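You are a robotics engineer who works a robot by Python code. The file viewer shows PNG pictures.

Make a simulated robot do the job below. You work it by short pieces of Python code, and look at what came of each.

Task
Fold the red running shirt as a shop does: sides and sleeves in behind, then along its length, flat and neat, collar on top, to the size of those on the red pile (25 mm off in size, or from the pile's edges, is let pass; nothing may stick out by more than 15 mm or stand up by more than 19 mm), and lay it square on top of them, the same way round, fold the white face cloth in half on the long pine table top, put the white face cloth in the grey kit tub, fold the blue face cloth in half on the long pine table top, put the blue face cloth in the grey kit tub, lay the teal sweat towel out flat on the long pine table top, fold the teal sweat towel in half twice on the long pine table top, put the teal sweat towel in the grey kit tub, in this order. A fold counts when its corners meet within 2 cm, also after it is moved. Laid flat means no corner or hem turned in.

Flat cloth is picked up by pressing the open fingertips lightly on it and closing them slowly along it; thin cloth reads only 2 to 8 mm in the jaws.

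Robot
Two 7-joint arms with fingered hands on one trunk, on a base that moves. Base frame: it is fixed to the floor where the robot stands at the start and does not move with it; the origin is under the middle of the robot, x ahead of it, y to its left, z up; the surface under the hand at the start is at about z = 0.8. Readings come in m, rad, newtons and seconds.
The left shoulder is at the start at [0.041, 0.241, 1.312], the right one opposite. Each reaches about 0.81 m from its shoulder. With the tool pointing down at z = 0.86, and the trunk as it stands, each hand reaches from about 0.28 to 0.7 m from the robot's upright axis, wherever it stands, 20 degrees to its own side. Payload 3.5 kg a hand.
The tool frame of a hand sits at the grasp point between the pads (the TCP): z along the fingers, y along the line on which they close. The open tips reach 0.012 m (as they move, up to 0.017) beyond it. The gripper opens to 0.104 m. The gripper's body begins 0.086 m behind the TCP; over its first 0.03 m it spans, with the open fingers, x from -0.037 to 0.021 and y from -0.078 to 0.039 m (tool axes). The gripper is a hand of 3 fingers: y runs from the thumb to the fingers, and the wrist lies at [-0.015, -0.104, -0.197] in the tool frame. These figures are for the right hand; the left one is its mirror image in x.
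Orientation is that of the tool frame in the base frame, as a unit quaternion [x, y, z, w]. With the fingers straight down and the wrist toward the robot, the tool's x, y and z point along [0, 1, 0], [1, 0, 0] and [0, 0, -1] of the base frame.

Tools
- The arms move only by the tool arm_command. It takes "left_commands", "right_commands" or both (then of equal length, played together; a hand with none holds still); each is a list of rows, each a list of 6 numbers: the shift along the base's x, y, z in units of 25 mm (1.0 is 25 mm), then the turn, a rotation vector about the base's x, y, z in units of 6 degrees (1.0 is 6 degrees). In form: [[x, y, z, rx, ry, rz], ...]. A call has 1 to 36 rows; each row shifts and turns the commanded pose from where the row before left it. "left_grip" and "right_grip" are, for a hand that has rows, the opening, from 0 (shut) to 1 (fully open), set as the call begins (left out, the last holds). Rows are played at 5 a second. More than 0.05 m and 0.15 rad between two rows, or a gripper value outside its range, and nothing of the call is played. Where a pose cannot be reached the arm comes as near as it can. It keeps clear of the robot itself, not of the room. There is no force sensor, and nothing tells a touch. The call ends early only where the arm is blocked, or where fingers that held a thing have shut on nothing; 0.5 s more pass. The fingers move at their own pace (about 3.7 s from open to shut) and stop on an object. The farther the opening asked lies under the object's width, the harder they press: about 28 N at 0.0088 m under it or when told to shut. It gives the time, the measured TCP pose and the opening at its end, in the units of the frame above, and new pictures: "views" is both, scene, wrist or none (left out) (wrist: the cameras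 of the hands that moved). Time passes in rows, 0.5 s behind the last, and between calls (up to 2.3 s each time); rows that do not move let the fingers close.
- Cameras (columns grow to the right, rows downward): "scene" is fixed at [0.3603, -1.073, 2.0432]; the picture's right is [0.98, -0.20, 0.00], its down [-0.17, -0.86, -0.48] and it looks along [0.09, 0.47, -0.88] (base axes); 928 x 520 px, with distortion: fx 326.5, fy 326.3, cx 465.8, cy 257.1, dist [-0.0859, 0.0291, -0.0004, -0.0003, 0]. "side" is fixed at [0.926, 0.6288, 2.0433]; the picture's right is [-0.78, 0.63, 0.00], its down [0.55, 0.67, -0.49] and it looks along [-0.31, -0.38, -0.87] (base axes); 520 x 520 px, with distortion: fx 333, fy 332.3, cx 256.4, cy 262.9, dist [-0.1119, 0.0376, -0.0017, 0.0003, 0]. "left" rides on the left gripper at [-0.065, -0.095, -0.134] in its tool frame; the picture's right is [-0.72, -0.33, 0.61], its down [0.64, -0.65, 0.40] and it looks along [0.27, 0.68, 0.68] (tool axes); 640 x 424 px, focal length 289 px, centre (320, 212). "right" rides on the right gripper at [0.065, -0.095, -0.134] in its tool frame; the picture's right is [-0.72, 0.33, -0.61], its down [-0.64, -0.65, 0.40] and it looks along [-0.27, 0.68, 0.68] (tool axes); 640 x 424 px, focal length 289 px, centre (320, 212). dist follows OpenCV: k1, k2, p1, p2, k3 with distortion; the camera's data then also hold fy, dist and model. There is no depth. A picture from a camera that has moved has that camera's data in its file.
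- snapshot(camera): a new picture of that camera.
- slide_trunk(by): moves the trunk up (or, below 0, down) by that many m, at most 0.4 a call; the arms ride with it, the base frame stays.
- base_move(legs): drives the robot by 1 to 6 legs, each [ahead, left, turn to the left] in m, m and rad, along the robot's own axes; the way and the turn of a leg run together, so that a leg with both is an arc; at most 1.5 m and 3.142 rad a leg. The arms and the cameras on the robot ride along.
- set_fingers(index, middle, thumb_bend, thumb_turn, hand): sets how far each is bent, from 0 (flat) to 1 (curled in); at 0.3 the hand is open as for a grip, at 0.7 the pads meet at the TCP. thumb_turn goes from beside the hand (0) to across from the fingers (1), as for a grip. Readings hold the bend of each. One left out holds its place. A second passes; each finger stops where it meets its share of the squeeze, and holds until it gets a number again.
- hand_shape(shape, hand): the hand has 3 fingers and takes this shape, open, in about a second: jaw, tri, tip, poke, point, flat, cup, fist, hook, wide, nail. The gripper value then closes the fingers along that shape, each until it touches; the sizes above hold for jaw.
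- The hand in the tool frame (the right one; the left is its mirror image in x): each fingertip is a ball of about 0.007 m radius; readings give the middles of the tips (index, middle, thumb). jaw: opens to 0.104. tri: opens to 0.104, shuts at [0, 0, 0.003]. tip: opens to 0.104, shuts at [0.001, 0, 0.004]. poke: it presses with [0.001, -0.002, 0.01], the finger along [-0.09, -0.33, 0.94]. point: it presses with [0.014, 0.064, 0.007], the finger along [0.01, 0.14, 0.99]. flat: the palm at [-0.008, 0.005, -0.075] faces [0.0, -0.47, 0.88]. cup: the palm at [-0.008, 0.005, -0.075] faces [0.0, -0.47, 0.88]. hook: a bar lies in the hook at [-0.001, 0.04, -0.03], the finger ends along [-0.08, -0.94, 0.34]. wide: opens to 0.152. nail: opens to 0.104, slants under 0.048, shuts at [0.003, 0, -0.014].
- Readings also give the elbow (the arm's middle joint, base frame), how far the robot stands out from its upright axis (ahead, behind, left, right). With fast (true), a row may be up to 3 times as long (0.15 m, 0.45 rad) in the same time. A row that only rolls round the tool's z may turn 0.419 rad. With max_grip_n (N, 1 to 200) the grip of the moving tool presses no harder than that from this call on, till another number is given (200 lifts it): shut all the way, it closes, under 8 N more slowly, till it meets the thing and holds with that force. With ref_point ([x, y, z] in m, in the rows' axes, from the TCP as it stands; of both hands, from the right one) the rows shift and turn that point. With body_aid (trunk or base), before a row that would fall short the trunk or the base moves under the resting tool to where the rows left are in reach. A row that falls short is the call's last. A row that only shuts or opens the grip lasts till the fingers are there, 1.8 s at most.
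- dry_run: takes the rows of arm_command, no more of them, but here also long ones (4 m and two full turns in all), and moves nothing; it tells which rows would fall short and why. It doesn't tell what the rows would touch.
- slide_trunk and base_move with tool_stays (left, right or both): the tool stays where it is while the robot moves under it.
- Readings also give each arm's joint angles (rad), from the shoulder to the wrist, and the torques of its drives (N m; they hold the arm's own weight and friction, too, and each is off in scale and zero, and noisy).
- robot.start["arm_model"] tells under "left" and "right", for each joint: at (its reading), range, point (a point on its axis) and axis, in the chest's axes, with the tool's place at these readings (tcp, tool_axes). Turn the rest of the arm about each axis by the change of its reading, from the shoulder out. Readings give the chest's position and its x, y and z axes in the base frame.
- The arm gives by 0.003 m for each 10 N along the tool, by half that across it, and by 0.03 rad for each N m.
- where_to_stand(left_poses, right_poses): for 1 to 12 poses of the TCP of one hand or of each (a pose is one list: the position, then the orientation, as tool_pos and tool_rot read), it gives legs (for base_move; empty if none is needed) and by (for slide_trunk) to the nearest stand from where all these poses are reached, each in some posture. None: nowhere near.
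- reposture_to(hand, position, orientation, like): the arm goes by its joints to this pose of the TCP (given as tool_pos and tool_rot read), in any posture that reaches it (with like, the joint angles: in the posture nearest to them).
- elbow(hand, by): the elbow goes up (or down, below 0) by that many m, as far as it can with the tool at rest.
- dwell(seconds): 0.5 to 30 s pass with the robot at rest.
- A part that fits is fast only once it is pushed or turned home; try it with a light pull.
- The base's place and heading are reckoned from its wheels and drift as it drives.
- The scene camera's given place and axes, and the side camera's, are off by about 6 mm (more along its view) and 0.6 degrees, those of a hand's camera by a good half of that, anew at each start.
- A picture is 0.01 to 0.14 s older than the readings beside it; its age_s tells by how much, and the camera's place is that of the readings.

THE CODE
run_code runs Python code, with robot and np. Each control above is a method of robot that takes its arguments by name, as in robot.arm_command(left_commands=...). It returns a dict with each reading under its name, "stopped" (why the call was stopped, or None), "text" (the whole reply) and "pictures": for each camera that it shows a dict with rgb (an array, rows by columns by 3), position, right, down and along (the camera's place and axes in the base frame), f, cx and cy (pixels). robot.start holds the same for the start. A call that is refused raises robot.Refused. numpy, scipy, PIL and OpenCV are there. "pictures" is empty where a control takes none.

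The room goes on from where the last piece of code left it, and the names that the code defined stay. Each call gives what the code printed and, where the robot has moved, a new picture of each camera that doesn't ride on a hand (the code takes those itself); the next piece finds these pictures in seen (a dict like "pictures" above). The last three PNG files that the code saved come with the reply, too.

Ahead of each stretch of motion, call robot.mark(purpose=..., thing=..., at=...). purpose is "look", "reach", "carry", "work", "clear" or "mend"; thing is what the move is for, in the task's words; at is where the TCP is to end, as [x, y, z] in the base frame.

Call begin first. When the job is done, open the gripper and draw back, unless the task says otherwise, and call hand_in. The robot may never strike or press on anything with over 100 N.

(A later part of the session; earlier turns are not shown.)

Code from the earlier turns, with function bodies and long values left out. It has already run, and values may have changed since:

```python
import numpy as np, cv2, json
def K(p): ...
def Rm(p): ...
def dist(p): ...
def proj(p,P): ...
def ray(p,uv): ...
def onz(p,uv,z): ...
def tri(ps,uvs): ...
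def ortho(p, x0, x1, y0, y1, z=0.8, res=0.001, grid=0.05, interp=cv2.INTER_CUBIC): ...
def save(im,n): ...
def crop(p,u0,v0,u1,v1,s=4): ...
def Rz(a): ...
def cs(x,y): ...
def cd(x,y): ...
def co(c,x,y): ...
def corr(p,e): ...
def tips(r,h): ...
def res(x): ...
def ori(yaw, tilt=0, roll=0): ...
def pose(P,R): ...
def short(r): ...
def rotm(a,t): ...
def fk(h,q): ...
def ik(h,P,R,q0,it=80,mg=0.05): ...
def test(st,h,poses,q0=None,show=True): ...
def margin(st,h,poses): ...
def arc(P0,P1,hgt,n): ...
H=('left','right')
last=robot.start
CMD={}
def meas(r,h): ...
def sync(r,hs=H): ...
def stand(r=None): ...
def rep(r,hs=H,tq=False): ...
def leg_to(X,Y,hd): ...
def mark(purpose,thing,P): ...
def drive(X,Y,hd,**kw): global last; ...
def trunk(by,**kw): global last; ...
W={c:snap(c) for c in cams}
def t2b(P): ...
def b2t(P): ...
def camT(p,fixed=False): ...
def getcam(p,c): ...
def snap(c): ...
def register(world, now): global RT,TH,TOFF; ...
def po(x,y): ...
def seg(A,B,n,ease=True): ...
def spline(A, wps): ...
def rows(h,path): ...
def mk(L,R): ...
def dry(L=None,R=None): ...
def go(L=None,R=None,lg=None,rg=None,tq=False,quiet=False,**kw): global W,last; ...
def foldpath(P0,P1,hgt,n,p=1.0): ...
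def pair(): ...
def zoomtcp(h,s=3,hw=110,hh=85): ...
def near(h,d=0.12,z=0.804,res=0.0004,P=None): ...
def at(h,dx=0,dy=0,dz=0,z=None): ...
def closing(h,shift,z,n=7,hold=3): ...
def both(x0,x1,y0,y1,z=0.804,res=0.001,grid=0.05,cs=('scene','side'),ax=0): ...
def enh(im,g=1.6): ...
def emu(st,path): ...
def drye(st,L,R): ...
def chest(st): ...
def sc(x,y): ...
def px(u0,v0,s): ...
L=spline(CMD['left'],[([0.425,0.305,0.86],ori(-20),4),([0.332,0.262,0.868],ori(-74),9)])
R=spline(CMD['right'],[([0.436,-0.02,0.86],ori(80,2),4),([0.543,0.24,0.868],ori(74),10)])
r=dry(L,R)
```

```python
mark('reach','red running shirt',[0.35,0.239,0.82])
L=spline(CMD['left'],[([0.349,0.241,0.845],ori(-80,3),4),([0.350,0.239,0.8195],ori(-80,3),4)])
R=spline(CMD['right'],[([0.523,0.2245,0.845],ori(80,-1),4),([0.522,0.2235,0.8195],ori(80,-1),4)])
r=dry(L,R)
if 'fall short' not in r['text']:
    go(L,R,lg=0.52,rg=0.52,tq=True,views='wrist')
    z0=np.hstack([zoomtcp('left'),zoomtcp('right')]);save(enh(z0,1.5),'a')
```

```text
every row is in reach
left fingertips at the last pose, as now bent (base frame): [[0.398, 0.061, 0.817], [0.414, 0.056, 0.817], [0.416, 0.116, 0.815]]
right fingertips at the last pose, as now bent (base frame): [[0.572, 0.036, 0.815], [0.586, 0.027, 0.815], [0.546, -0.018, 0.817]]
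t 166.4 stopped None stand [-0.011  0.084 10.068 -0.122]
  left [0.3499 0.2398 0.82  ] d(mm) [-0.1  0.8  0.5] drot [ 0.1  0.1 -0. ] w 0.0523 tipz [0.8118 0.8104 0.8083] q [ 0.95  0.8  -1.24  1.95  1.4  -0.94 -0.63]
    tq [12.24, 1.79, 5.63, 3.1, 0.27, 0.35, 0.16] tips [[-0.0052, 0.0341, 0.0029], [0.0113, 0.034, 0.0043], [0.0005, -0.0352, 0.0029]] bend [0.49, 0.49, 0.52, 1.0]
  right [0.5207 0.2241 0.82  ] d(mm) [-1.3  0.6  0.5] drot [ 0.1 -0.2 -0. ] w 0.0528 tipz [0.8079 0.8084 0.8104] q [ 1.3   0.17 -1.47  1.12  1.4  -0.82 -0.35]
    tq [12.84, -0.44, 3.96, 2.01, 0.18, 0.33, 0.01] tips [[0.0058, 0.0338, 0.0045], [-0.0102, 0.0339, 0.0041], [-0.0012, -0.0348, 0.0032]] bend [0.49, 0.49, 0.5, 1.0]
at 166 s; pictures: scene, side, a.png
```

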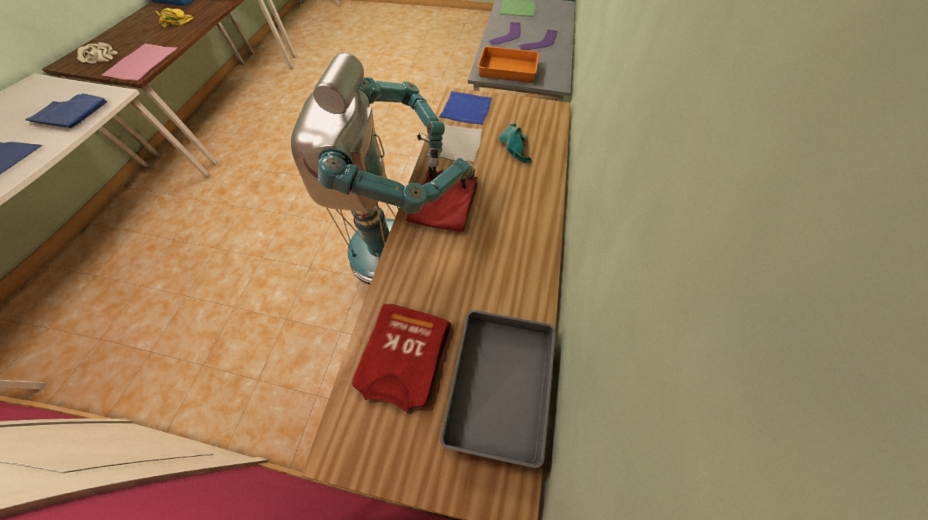

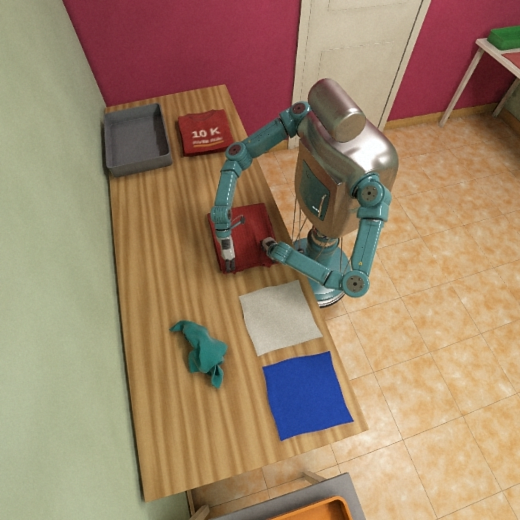

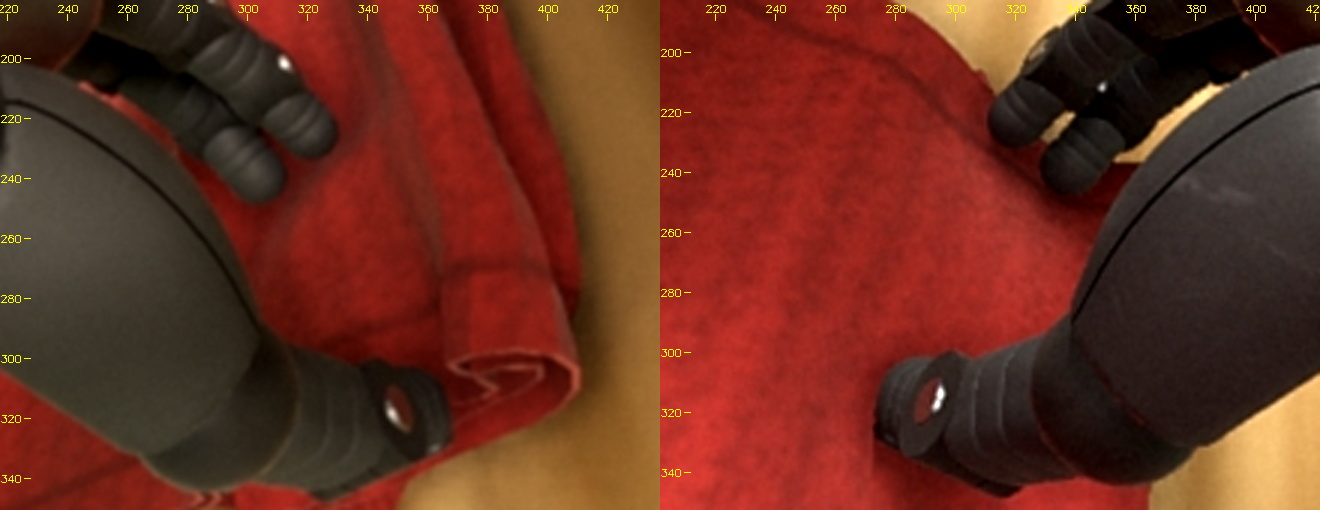

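```python
mark('work','red running shirt',[0.353,0.218,0.8172])
go(closing('left',0.021,0.8172,n=7,hold=4),closing('right',-0.021,0.8172,n=7,hold=4),lg=0,rg=0,tq=True,views='wrist')
z1=np.hstack([zoomtcp('left'),zoomtcp('right')])
mark('carry','red running shirt',[0.352,0.17,0.88])
go(seg(CMD['left'],([0.351,0.17,0.882],ori(-80,2)),6),seg(CMD['right'],([0.519,0.158,0.882],ori(80,0)),6),views='both',tq=True);W['side']=snap('side')
save(enh(np.vstack([z1,np.hstack([zoomtcp('left'),zoomtcp('right')])]),1.6),'a');save(enh(crop(W['side'],195,190,305,290,9),1.5),'b');save(enh(pair(),1.6),'c')
```

```text
t 169.1 stopped None stand [-0.011  0.084 10.068 -0.123]
  left [0.3533 0.2189 0.8192] d(mm) [-0.4  0.6  2. ] drot [-0.  0. -0.] w 0.0 tipz [0.8078 0.8087 0.8071] q [ 0.96  0.74 -1.25  1.94  1.35 -0.95 -0.57]
    tq [10.94, 1.78, 4.03, 2.3, -0.05, 0.01, 0.07] tips [[-0.0053, 0.0056, 0.0047], [0.0095, 0.0039, 0.0037], [0.0019, -0.0104, 0.0046]] bend [0.68, 0.71, 0.7, 1.0]
  right [0.5174 0.2048 0.8198] d(mm) [-1.   1.9  2.6] drot [ 0.3 -0.2 -0. ] w 0.0052 tipz [0.8088 0.8089 0.811 ] q [ 1.31  0.24 -1.5   1.22  1.4  -0.8  -0.33]
    tq [11.11, 0.76, 2.74, 1.08, -0.07, -0.29, -0.03] tips [[0.0061, 0.0077, 0.0039], [-0.0125, 0.0086, 0.0038], [-0.0026, -0.0144, 0.002]] bend [0.7, 0.69, 0.64, 1.0]
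t 171.5 stopped None stand [-0.011  0.084 10.068 -0.123]
  left [0.3514 0.1707 0.8819] d(mm) [ 0.4  0.7 -0.1] drot [ 0.   0.1 -0. ] w 0.0 tipz [0.8697 0.871  0.8704] q [ 1.08  0.62 -1.23  2.05  1.29 -1.09 -0.3 ]
    tq [13.75, 0.69, 6.08, 2.69, 0.25, 0.68, 0.11] tips [[-0.0054, 0.0053, 0.0054], [0.0083, 0.0044, 0.004], [0.0001, -0.0116, 0.0041]] bend [0.68, 0.71, 0.7, 1.0]
  right [0.5176 0.1589 0.8819] d(mm) [-1.4  0.9 -0.1] drot [ 0.1  0.1 -0. ] w 0.0013 tipz [0.8692 0.8689 0.8729] q [ 1.38  0.44 -1.44  1.46  1.43 -0.9  -0.26]
    tq [13.66, 0.3, 5.52, 1.93, 0.09, 0.57, 0.07] tips [[0.0057, 0.0058, 0.0057], [-0.0127, 0.0069, 0.006], [-0.0026, -0.0144, 0.002]] bend [0.69, 0.69, 0.64, 1.0]
at 172 s; pictures: scene, side, a.png, b.png, c.png
```

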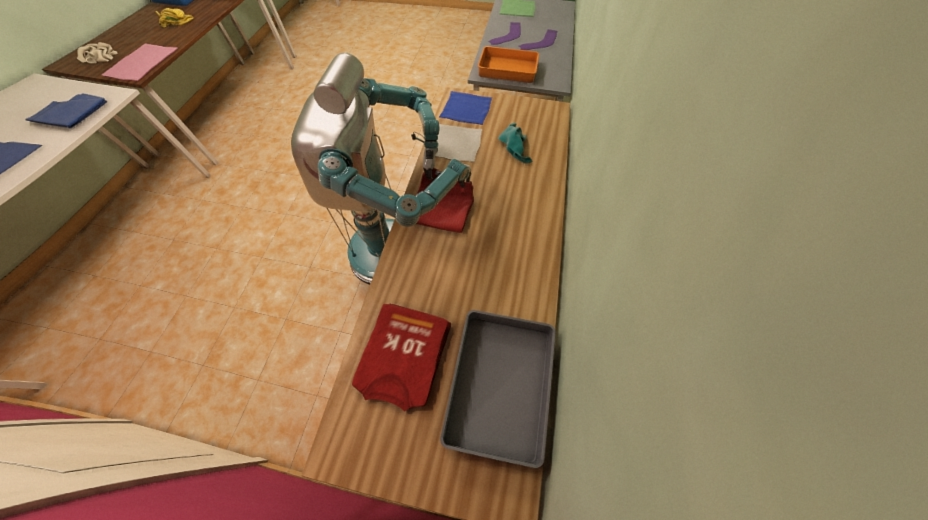

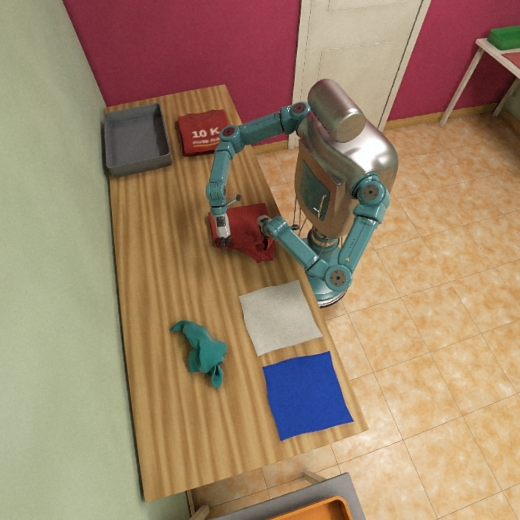

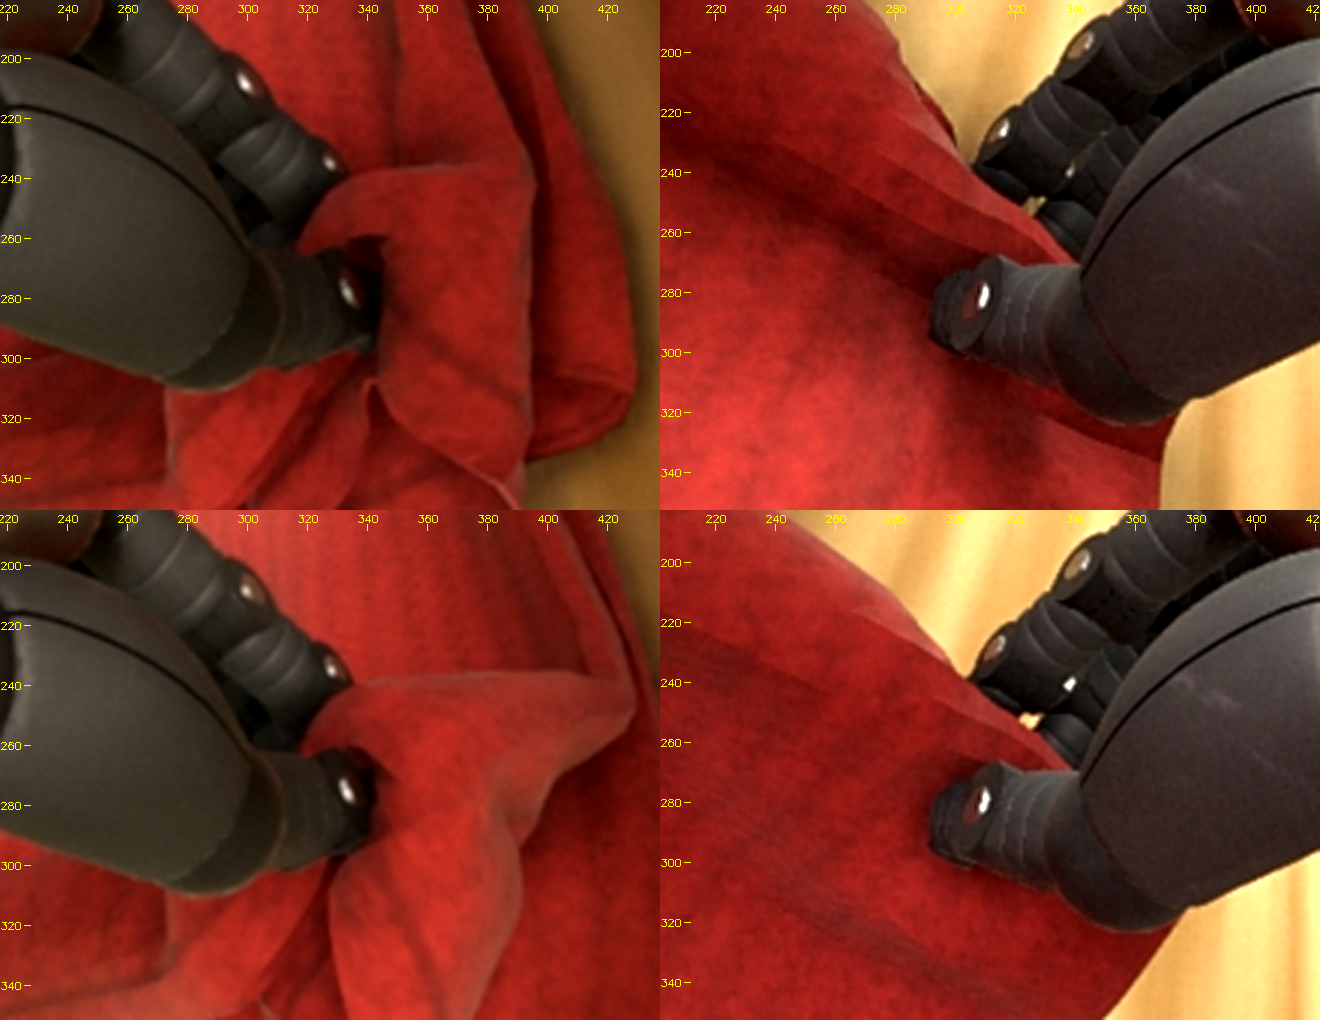

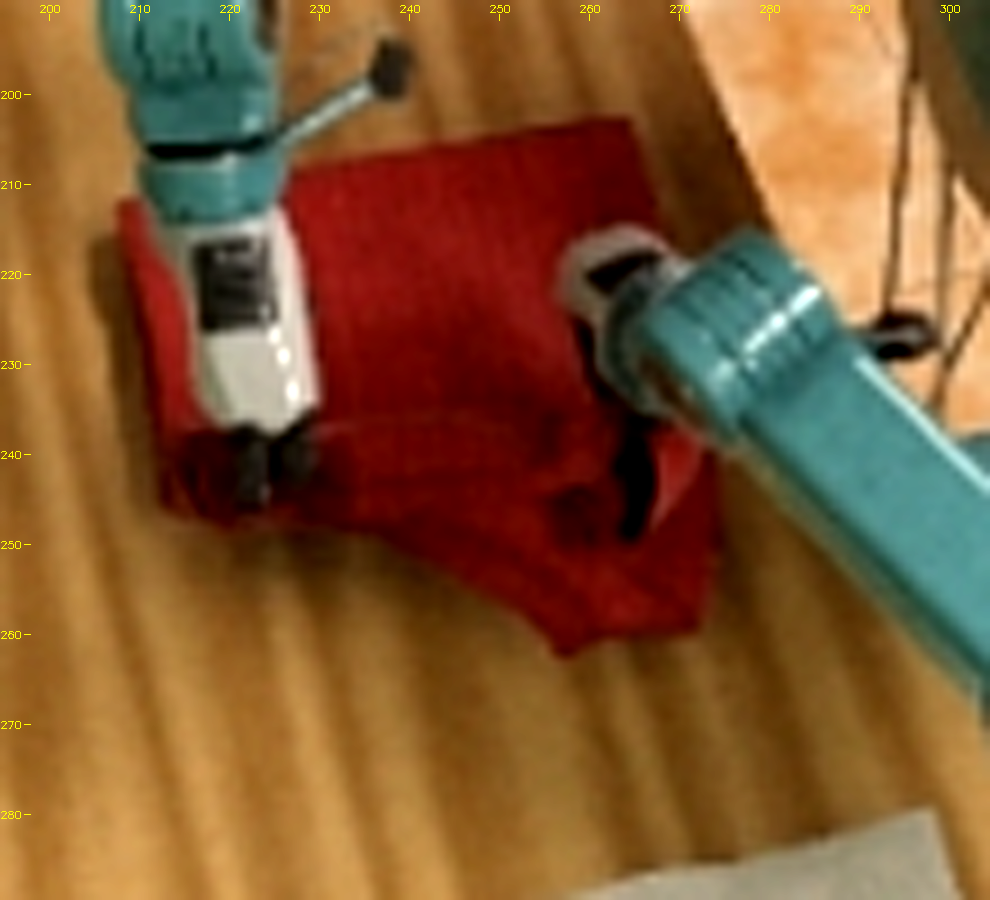

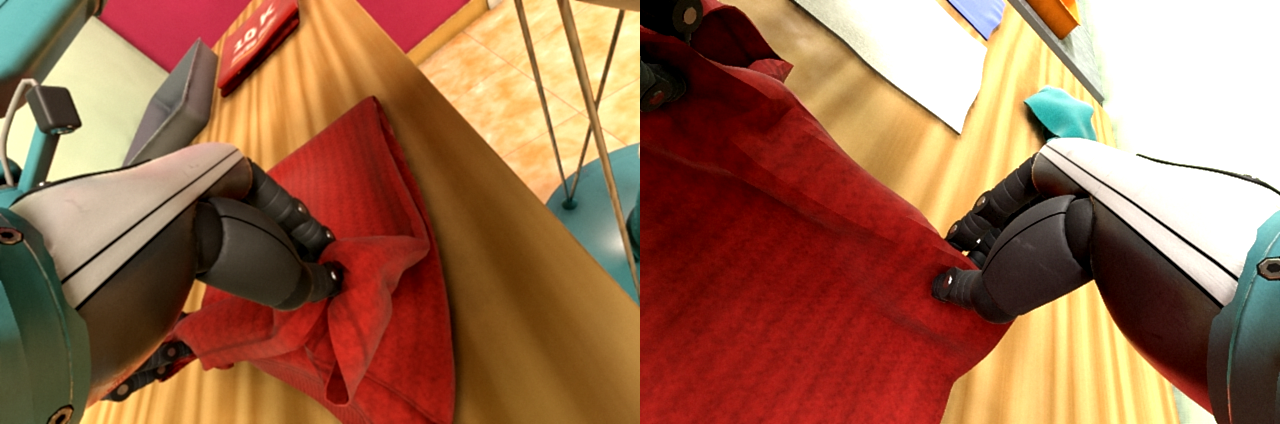

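```python
mark('mend','red running shirt',[0.35,0.225,0.823])
go(seg(CMD['left'],([0.350,0.224,0.824],ori(-80,3)),6),seg(CMD['right'],([0.518,0.206,0.823],ori(80,0)),6),quiet=True)
L=seg(CMD['left'],([0.345,0.250,0.823],ori(-80,3)),7,ease=False);L+=seg(L[-1],([0.34,0.245,0.866],ori(-80,3)),4)
go(L,None,lg=0.55,views='both');W['side']=snap('side');W['right']=snap('right')
save(enh(crop(W['left'],200,170,480,424,4),1.7),'a');save(enh(both(0.2,0.65,-0.2,0.4,ax=1,res=0.0008,z=0.815),1.4),'b')
save(enh(np.hstack([ortho(W[h],0.26,0.62,-0.04,0.34,z=0.808,res=0.0005,grid=0.02) for h in H]),1.5),'c')
```

```text
t 177.0 stopped None stand [-0.011  0.084 10.068 -0.123]
  left [0.3402 0.2468 0.8657] d(mm) [ 0.2  1.8 -0.3] drot [-0.1 -0.  -0. ] w 0.058 tipz [0.8581 0.8563 0.8535] q [ 1.01  0.87 -1.19  2.08  1.45 -1.   -0.56]
at 177 s; pictures: scene, side, a.png, b.png, c.png
```

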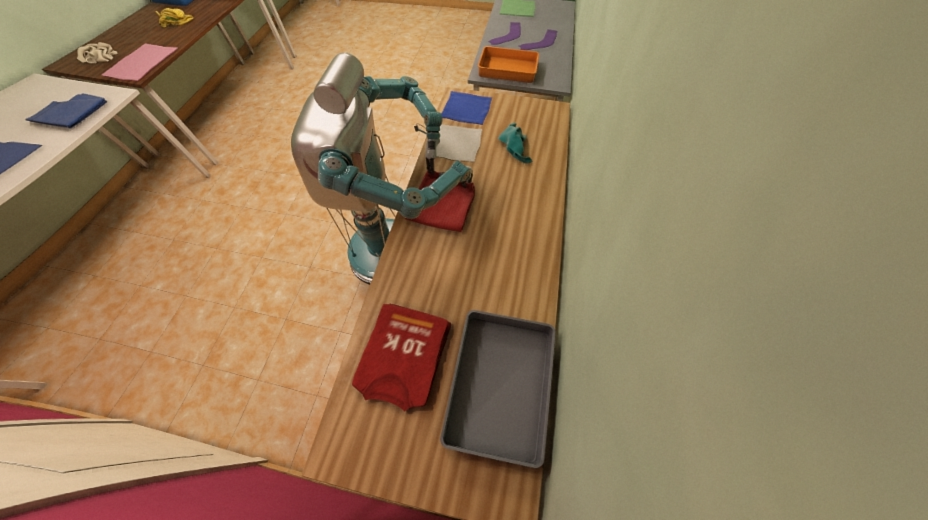

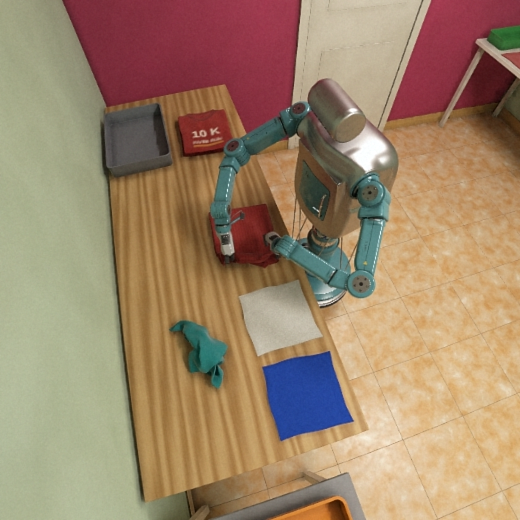

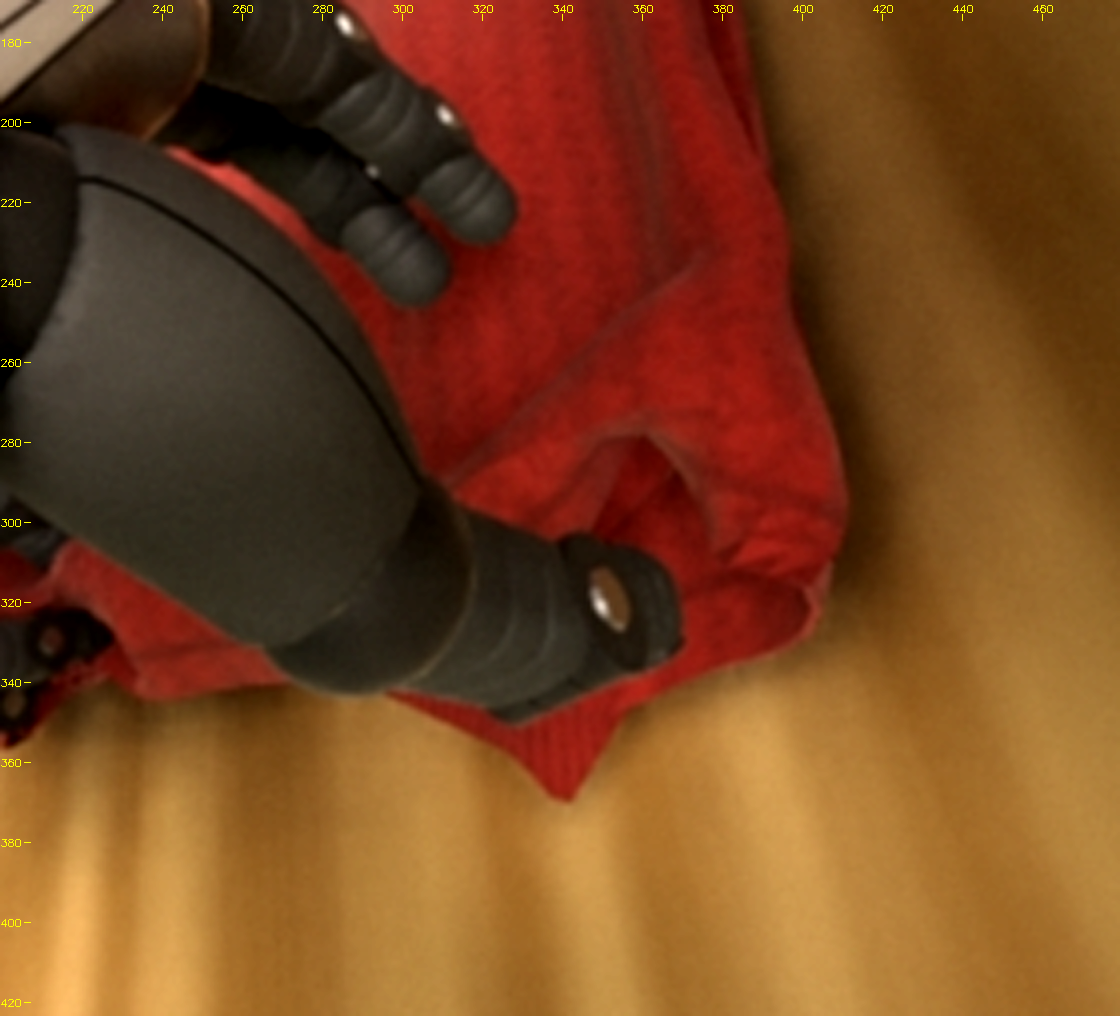

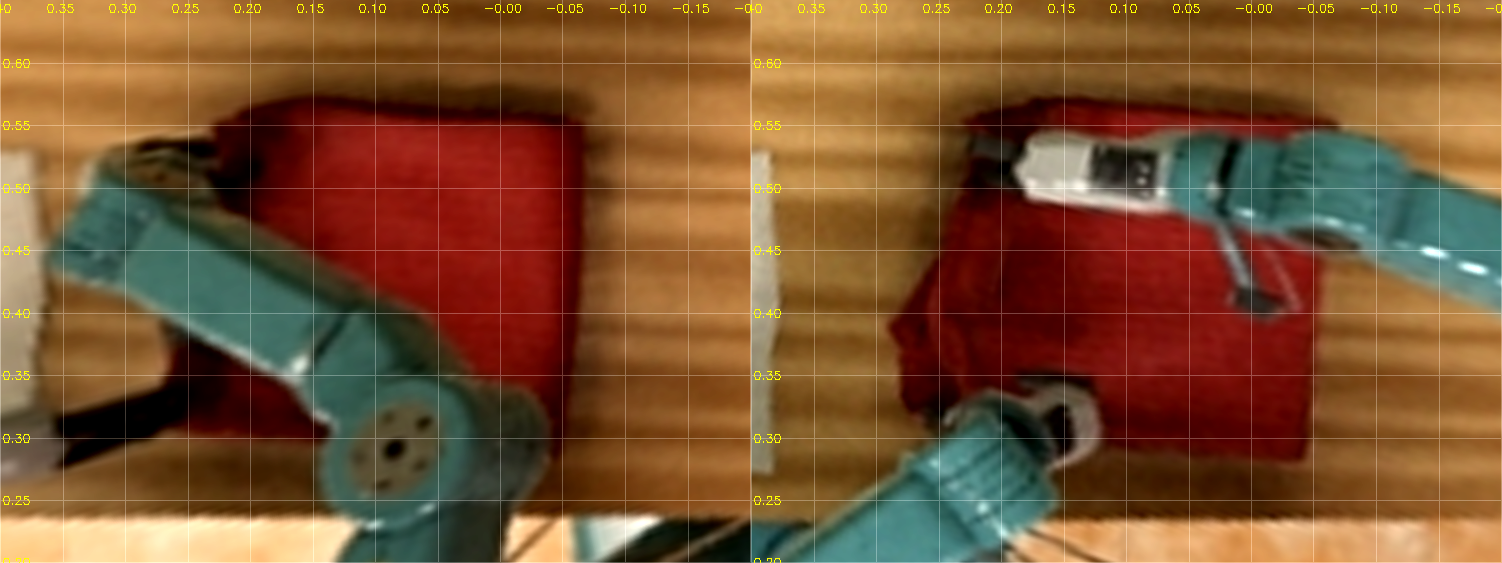

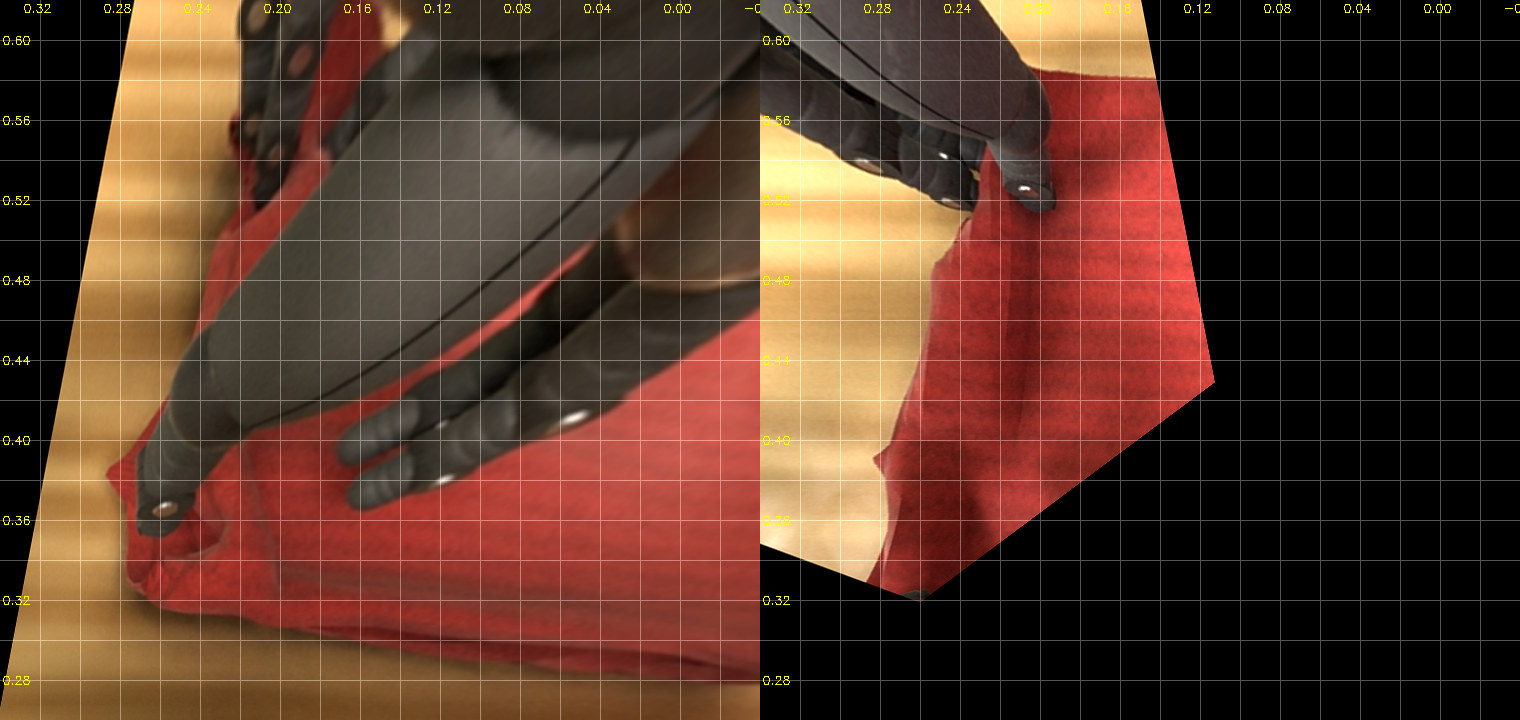

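```python
mark('mend','red running shirt',[0.358,0.232,0.817])
go(spline(CMD['left'],[([0.357,0.236,0.845],ori(-80,7),3),([0.358,0.233,0.8168],ori(-80,7),4)]),None,tq=True,views='wrist')
z0=zoomtcp('left')
y=np.array([np.cos(np.radians(-80)),np.sin(np.radians(-80)),0]);P=CMD['left'][0]
L=[(np.r_[(P+y*0.022*i/8)[:2],0.8156],ori(-80,7+6*i/8)) for i in range(1,9)];L+=[L[-1]]*4
go(L,None,lg=0,tq=True,views='wrist');z1=zoomtcp('left')
mark('carry','red running shirt',[0.352,0.17,0.88])
go(seg(CMD['left'],([0.357,0.172,0.875],ori(-80,6)),6),seg(CMD['right'],([0.521,0.162,0.878],ori(80,0)),6),views='both',tq=True);W['side']=snap('side')
save(enh(np.hstack([z0,z1]),1.6),'a');save(enh(crop(W['side'],195,190,305,290,9),1.5),'b');save(enh(pair(),1.6),'c')
```

```text
t 178.6 stopped None stand [-0.011  0.084 10.068 -0.123]
  left [0.3576 0.2344 0.8173] d(mm) [-0.4  1.4  0.5] drot [ 0.1 -0.  -0. ] w 0.0577 tipz [0.8121 0.8103 0.8027] q [ 0.92  0.8  -1.21  1.91  1.48 -0.89 -0.73]
    tq [11.69, 1.35, 5.12, 2.57, 0.17, 0.44, 0.12] tips [[-0.0054, 0.0364, 0.0026], [0.0106, 0.0358, 0.0043], [0.0, -0.037, 0.0032]] bend [0.48, 0.48, 0.47, 1.0]
t 182.0 stopped None stand [-0.011  0.084 10.068 -0.123]
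  left [0.3619 0.2117 0.8175] d(mm) [0.1 0.4 1.9] drot [-0.  -0.  -0.2] w 0.0057 tipz [0.8075 0.8088 0.8047] q [ 0.87  0.76 -1.18  1.87  1.55 -0.82 -0.83]
    tq [9.53, 2.16, 3.53, 1.63, -0.13, -0.37, 0.04] tips [[-0.0058, 0.0075, 0.0048], [0.0099, 0.0072, 0.0034], [0.0019, -0.013, 0.0029]] bend [0.69, 0.7, 0.65, 1.0]
t 184.1 stopped None stand [-0.011  0.084 10.068 -0.122]
  left [0.3567 0.1737 0.8746] d(mm) [-0.3  1.7 -0.4] drot [ 0.  -0.   0.2] w 0.0 tipz [0.8639 0.8646 0.8639] q [ 1.05  0.66 -1.23  2.02  1.34 -0.99 -0.4 ]
    tq [14.65, 0.34, 6.29, 3.1, 0.43, 0.43, 0.26] tips [[-0.0058, 0.0073, 0.0045], [0.0092, 0.0066, 0.0037], [0.0008, -0.0127, 0.0024]] bend [0.68, 0.7, 0.67, 1.0]
  right [0.5191 0.1624 0.8781] d(mm) [-1.9  0.4  0.1] drot [ 0.1  0.  -0. ] w 0.0 tipz [0.8654 0.8664 0.8674] q [ 1.38  0.42 -1.45  1.44  1.44 -0.88 -0.27]
    tq [13.89, 0.15, 5.61, 1.21, 0.22, 0.58, -0.06] tips [[0.0057, 0.0058, 0.0057], [-0.0143, 0.0056, 0.0047], [-0.0013, -0.015, 0.0037]] bend [0.69, 0.69, 0.65, 1.0]
at 184 s; pictures: scene, side, a.png, b.png, c.png
```

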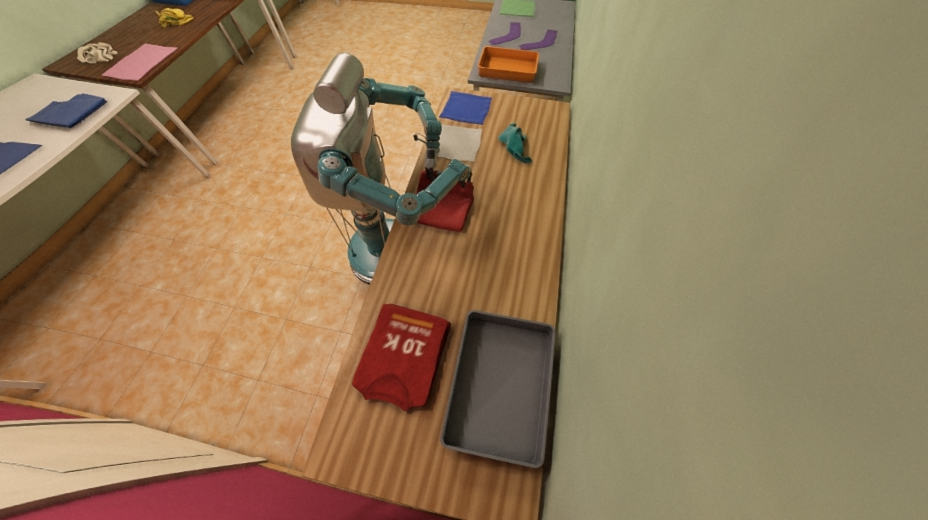

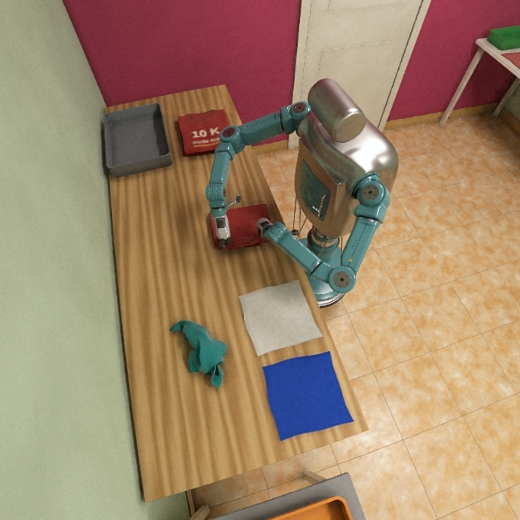

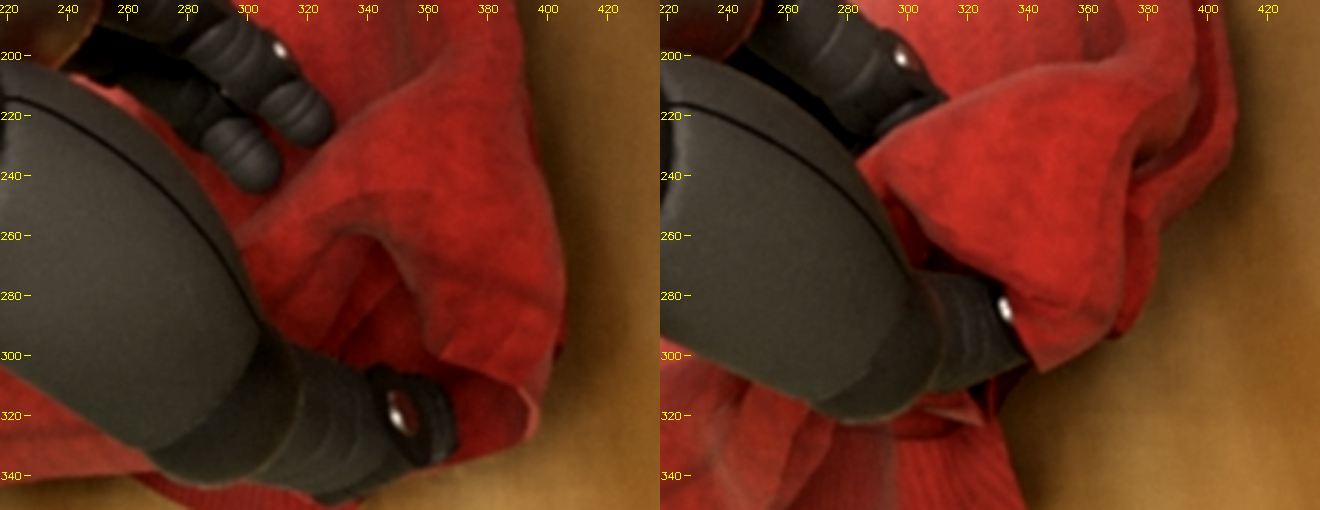

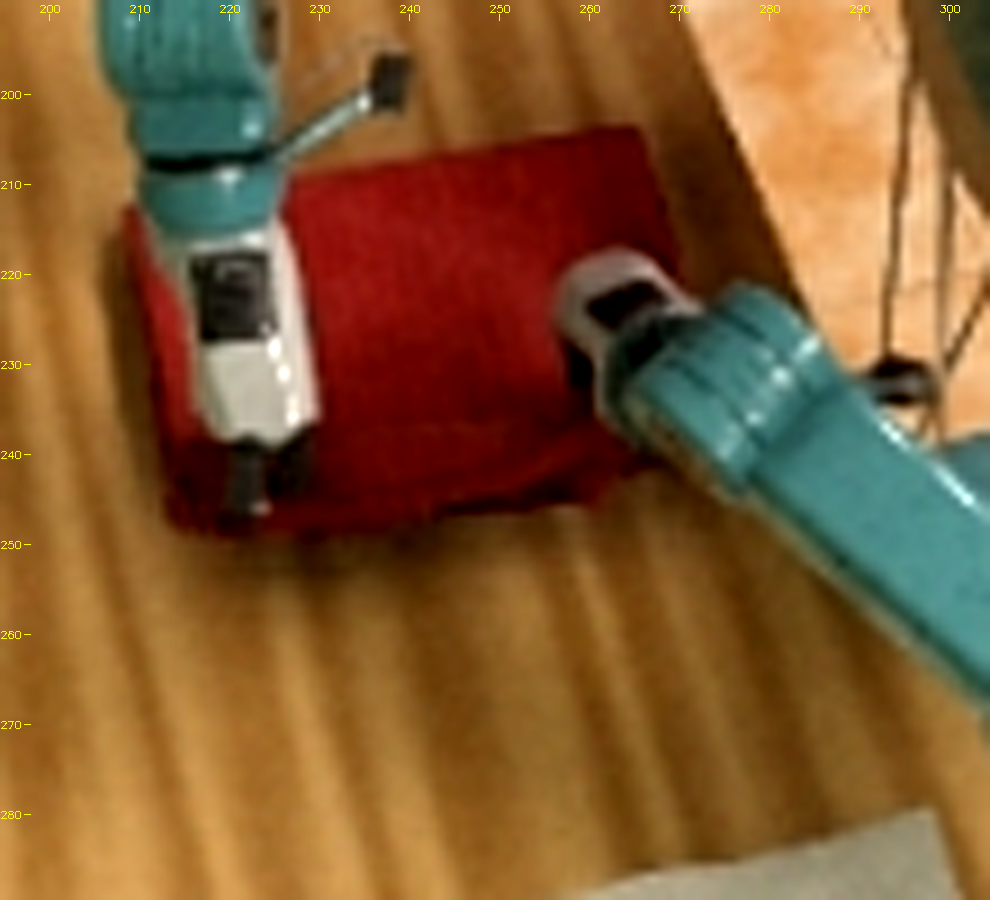

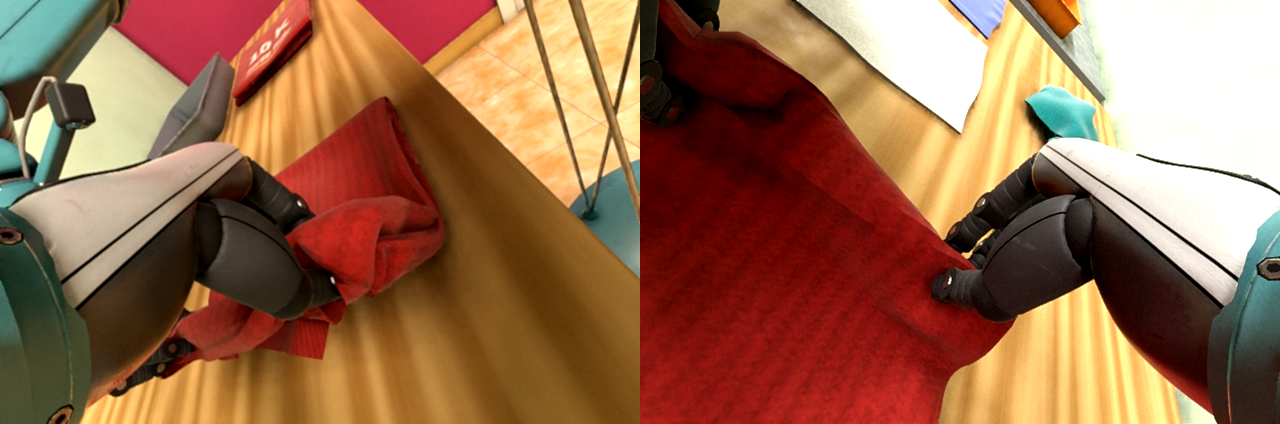

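```python
L=spline(CMD['left'],[([0.352,0.13,1.0],ori(-80,3),5),([0.356,0.17,1.15],ori(-78,8),8)])
R=spline(CMD['right'],[([0.526,0.122,1.0],ori(80,0),5),([0.534,0.165,1.15],ori(78,0),8)])
r=dry(L+[([0.36,0.2,1.10],ori(-78,0)),([0.355,0.05,1.0],ori(-78,-8)),([0.35,-0.11,0.87],ori(-78,-15))],R+[([0.54,0.195,1.10],ori(78,0)),([0.535,0.045,1.0],ori(78,8)),([0.53,-0.115,0.87],ori(78,15))])
q=test(stand(),'left',L[-1:],q0=last['left_joint angles']);q=test(stand(),'right',R[-1:],q0=last['right_joint angles'])
```

```text
left hand would fall short: row 16 (row 16: joint 2 at its end (1 is at the shoulder); short by 0.017 m and 0.017 rad; no clear posture reaches the last pose from here; it does with the base -0.071 m ahead and -0.071 to the left; it does with the tool turned by [-0.209, -0.14, -0.052] rad about the base axes; with body_aid the robot looks for a place from which the rows are in reach)
left fingertips at the last pose, as now bent (base frame): [[0.271, -0.241, 0.863], [0.286, -0.243, 0.864], [0.281, -0.224, 0.87]]
right fingertips at the last pose, as now bent (base frame): [[0.441, -0.299, 0.867], [0.457, -0.31, 0.867], [0.436, -0.321, 0.863]]
left [0.356 0.17  1.15 ] err 0.0000 [ 1.59  0.55 -0.91  2.01  1.79 -1.37 -0.04] elb [0.26 0.52 1.17]
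right [0.534 0.165 1.15 ] err 0.0000 [ 1.86  0.34 -1.25  1.29  1.73 -1.33 -0.19] elb [ 0.4  -0.16  1.24]
at 184 s; pictures: scene, side
```

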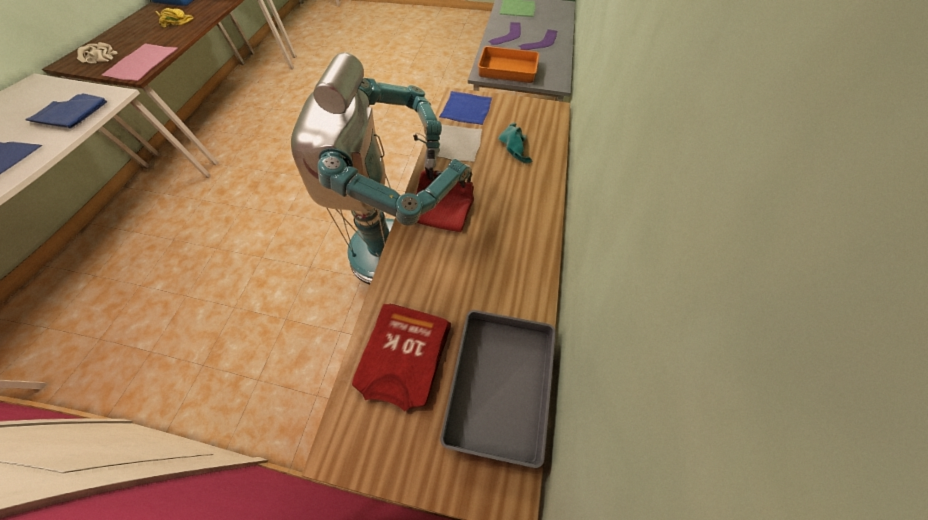

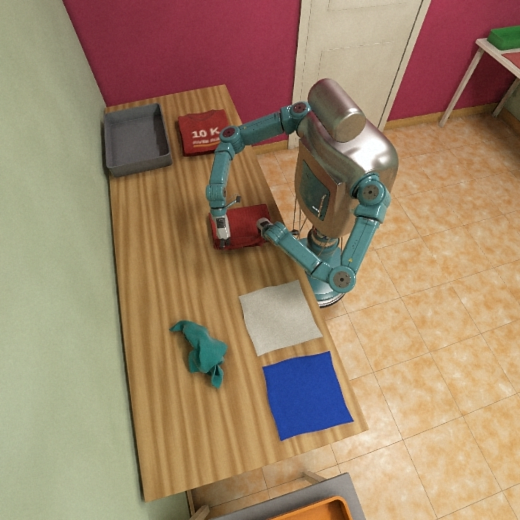

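```python
mark('carry','red running shirt',[0.358,0.222,1.15])
L=spline(CMD['left'],[([0.354,0.155,1.0],ori(-80,3),7),([0.358,0.222,1.15],ori(-78,6),9)])
R=spline(CMD['right'],[([0.526,0.147,1.0],ori(80,0),7),([0.534,0.217,1.15],ori(78,0),9)])
r=dry(L,R)
if 'fall short' not in r['text']:
    go(L,R,views='both',tq=True);W['side']=snap('side')
    save(enh(pair(),1.4),'a');save(enh(np.hstack([crop(W['scene'],385,120,495,230,7),crop(W['side'],190,170,300,280,7)]),1.5),'b')
```

```text
every row is in reach
left fingertips at the last pose, as now bent (base frame): [[0.403, 0.062, 1.146], [0.418, 0.06, 1.146], [0.413, 0.081, 1.145]]
right fingertips at the last pose, as now bent (base frame): [[0.569, 0.006, 1.145], [0.585, -0.005, 1.145], [0.564, -0.016, 1.147]]
t 188.1 stopped None stand [-0.011  0.084 10.068 -0.122]
  left [0.3582 0.2237 1.1495] d(mm) [ 0.2  1.7 -0.5] drot [ 0.2 -0.1 -0.2] w 0.0 tipz [1.1387 1.1395 1.1388] q [ 1.56  0.68 -0.85  2.    1.87 -1.45 -0.16]
    tq [16.39, -0.3, 6.1, -0.04, 0.84, 0.33, 0.38] tips [[-0.0058, 0.0073, 0.0045], [0.0092, 0.0066, 0.0037], [0.0008, -0.0127, 0.0024]] bend [0.68, 0.7, 0.67, 1.0]
  right [0.5324 0.2181 1.15  ] d(mm) [-1.6  1.1  0. ] drot [-0.   0.1  0.1] w 0.0 tipz [1.1373 1.1383 1.1393] q [ 1.87  0.17 -1.26  1.13  1.7  -1.31 -0.19]
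    tq [14.86, 1.3, 4.81, -0.26, -0.35, 0.91, -0.08] tips [[0.0057, 0.0058, 0.0057], [-0.0143, 0.0056, 0.0047], [-0.0013, -0.015, 0.0037]] bend [0.69, 0.7, 0.65, 1.0]
at 189 s; pictures: scene, side, a.png, b.png
```

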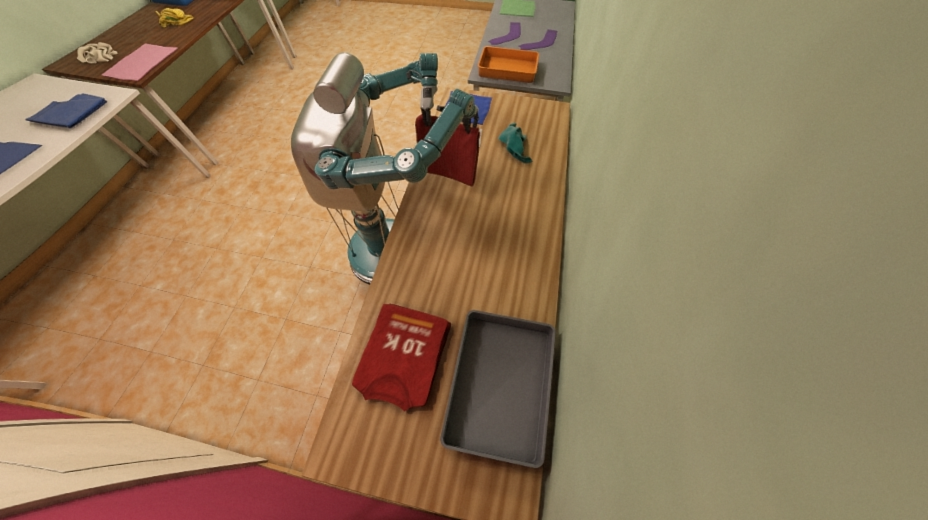

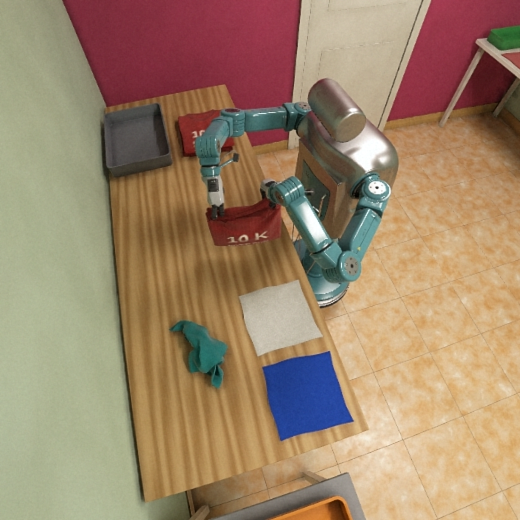

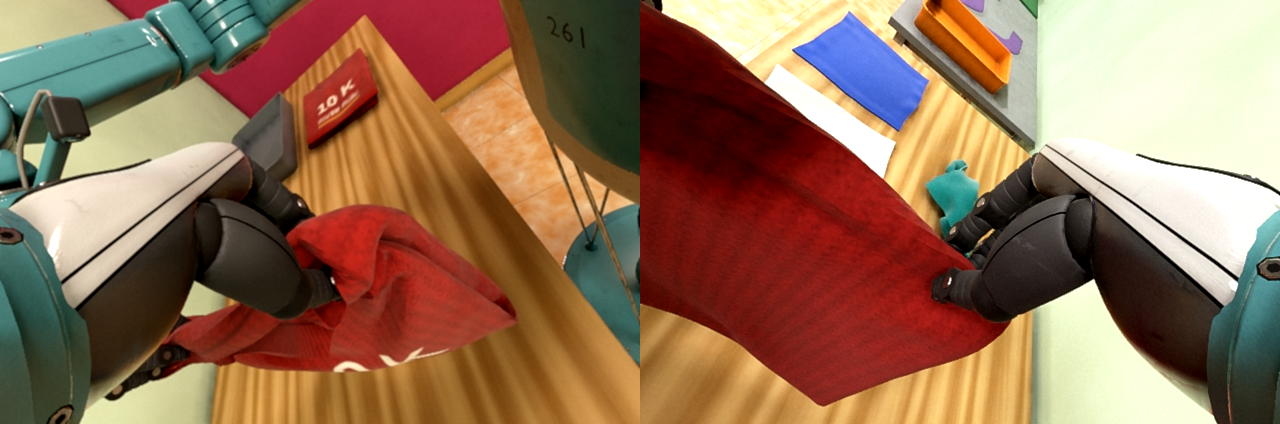

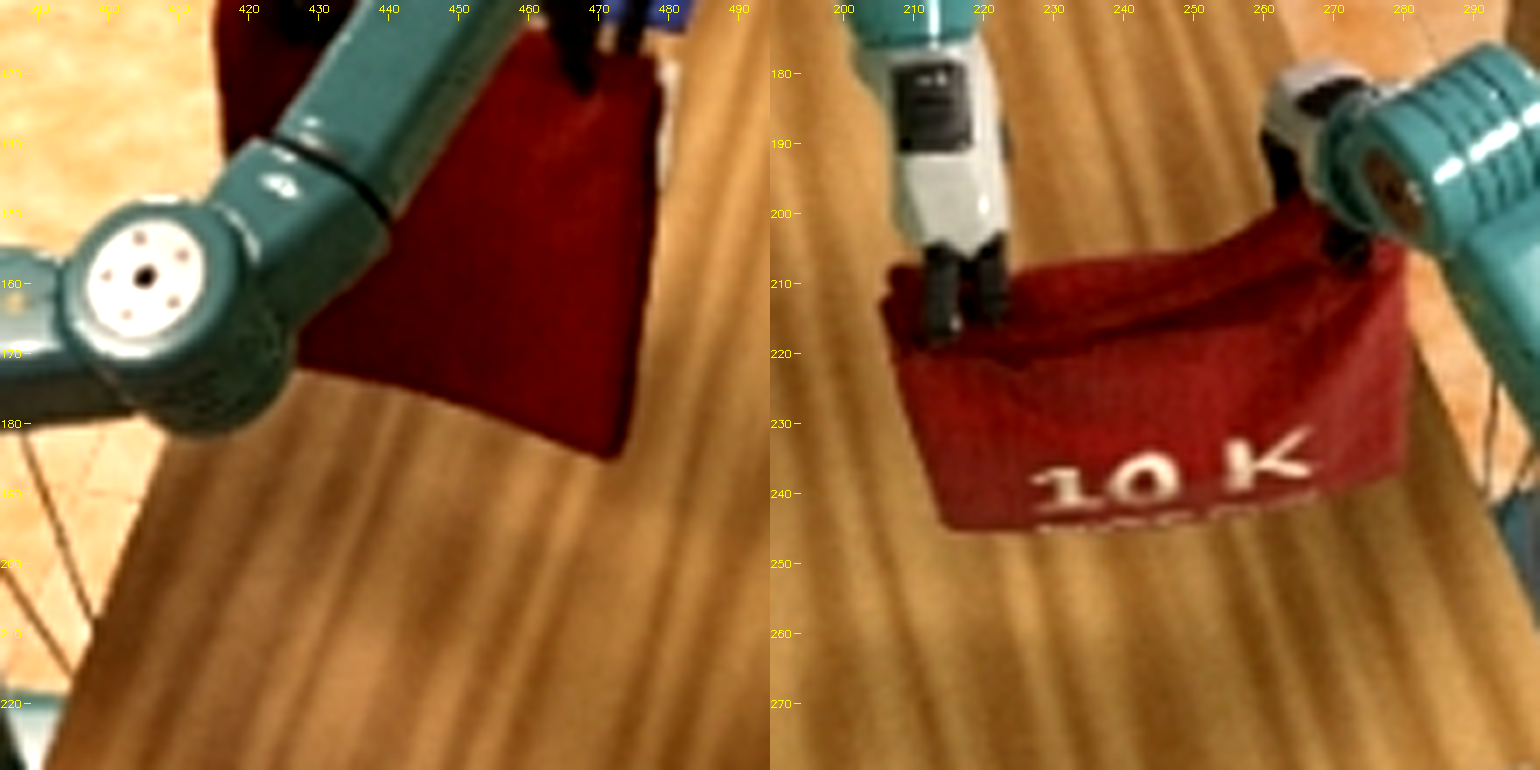

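```python
print(tri([W['scene'],W['side'],W['right']],[(471.9,184.8),(214.5,245.2),(182,405)]),tri([W['side'],W['left']],[(280,235),(516,321)]))
```

```text
(array([0.56526572, 0.15379049, 0.87788481]), [0.0069, 0.0077, 0.0094]) (array([0.30085492, 0.22066364, 0.92121111]), [0.0017, 0.0017])
at 189 s; pictures: none, as the robot has not moved
```

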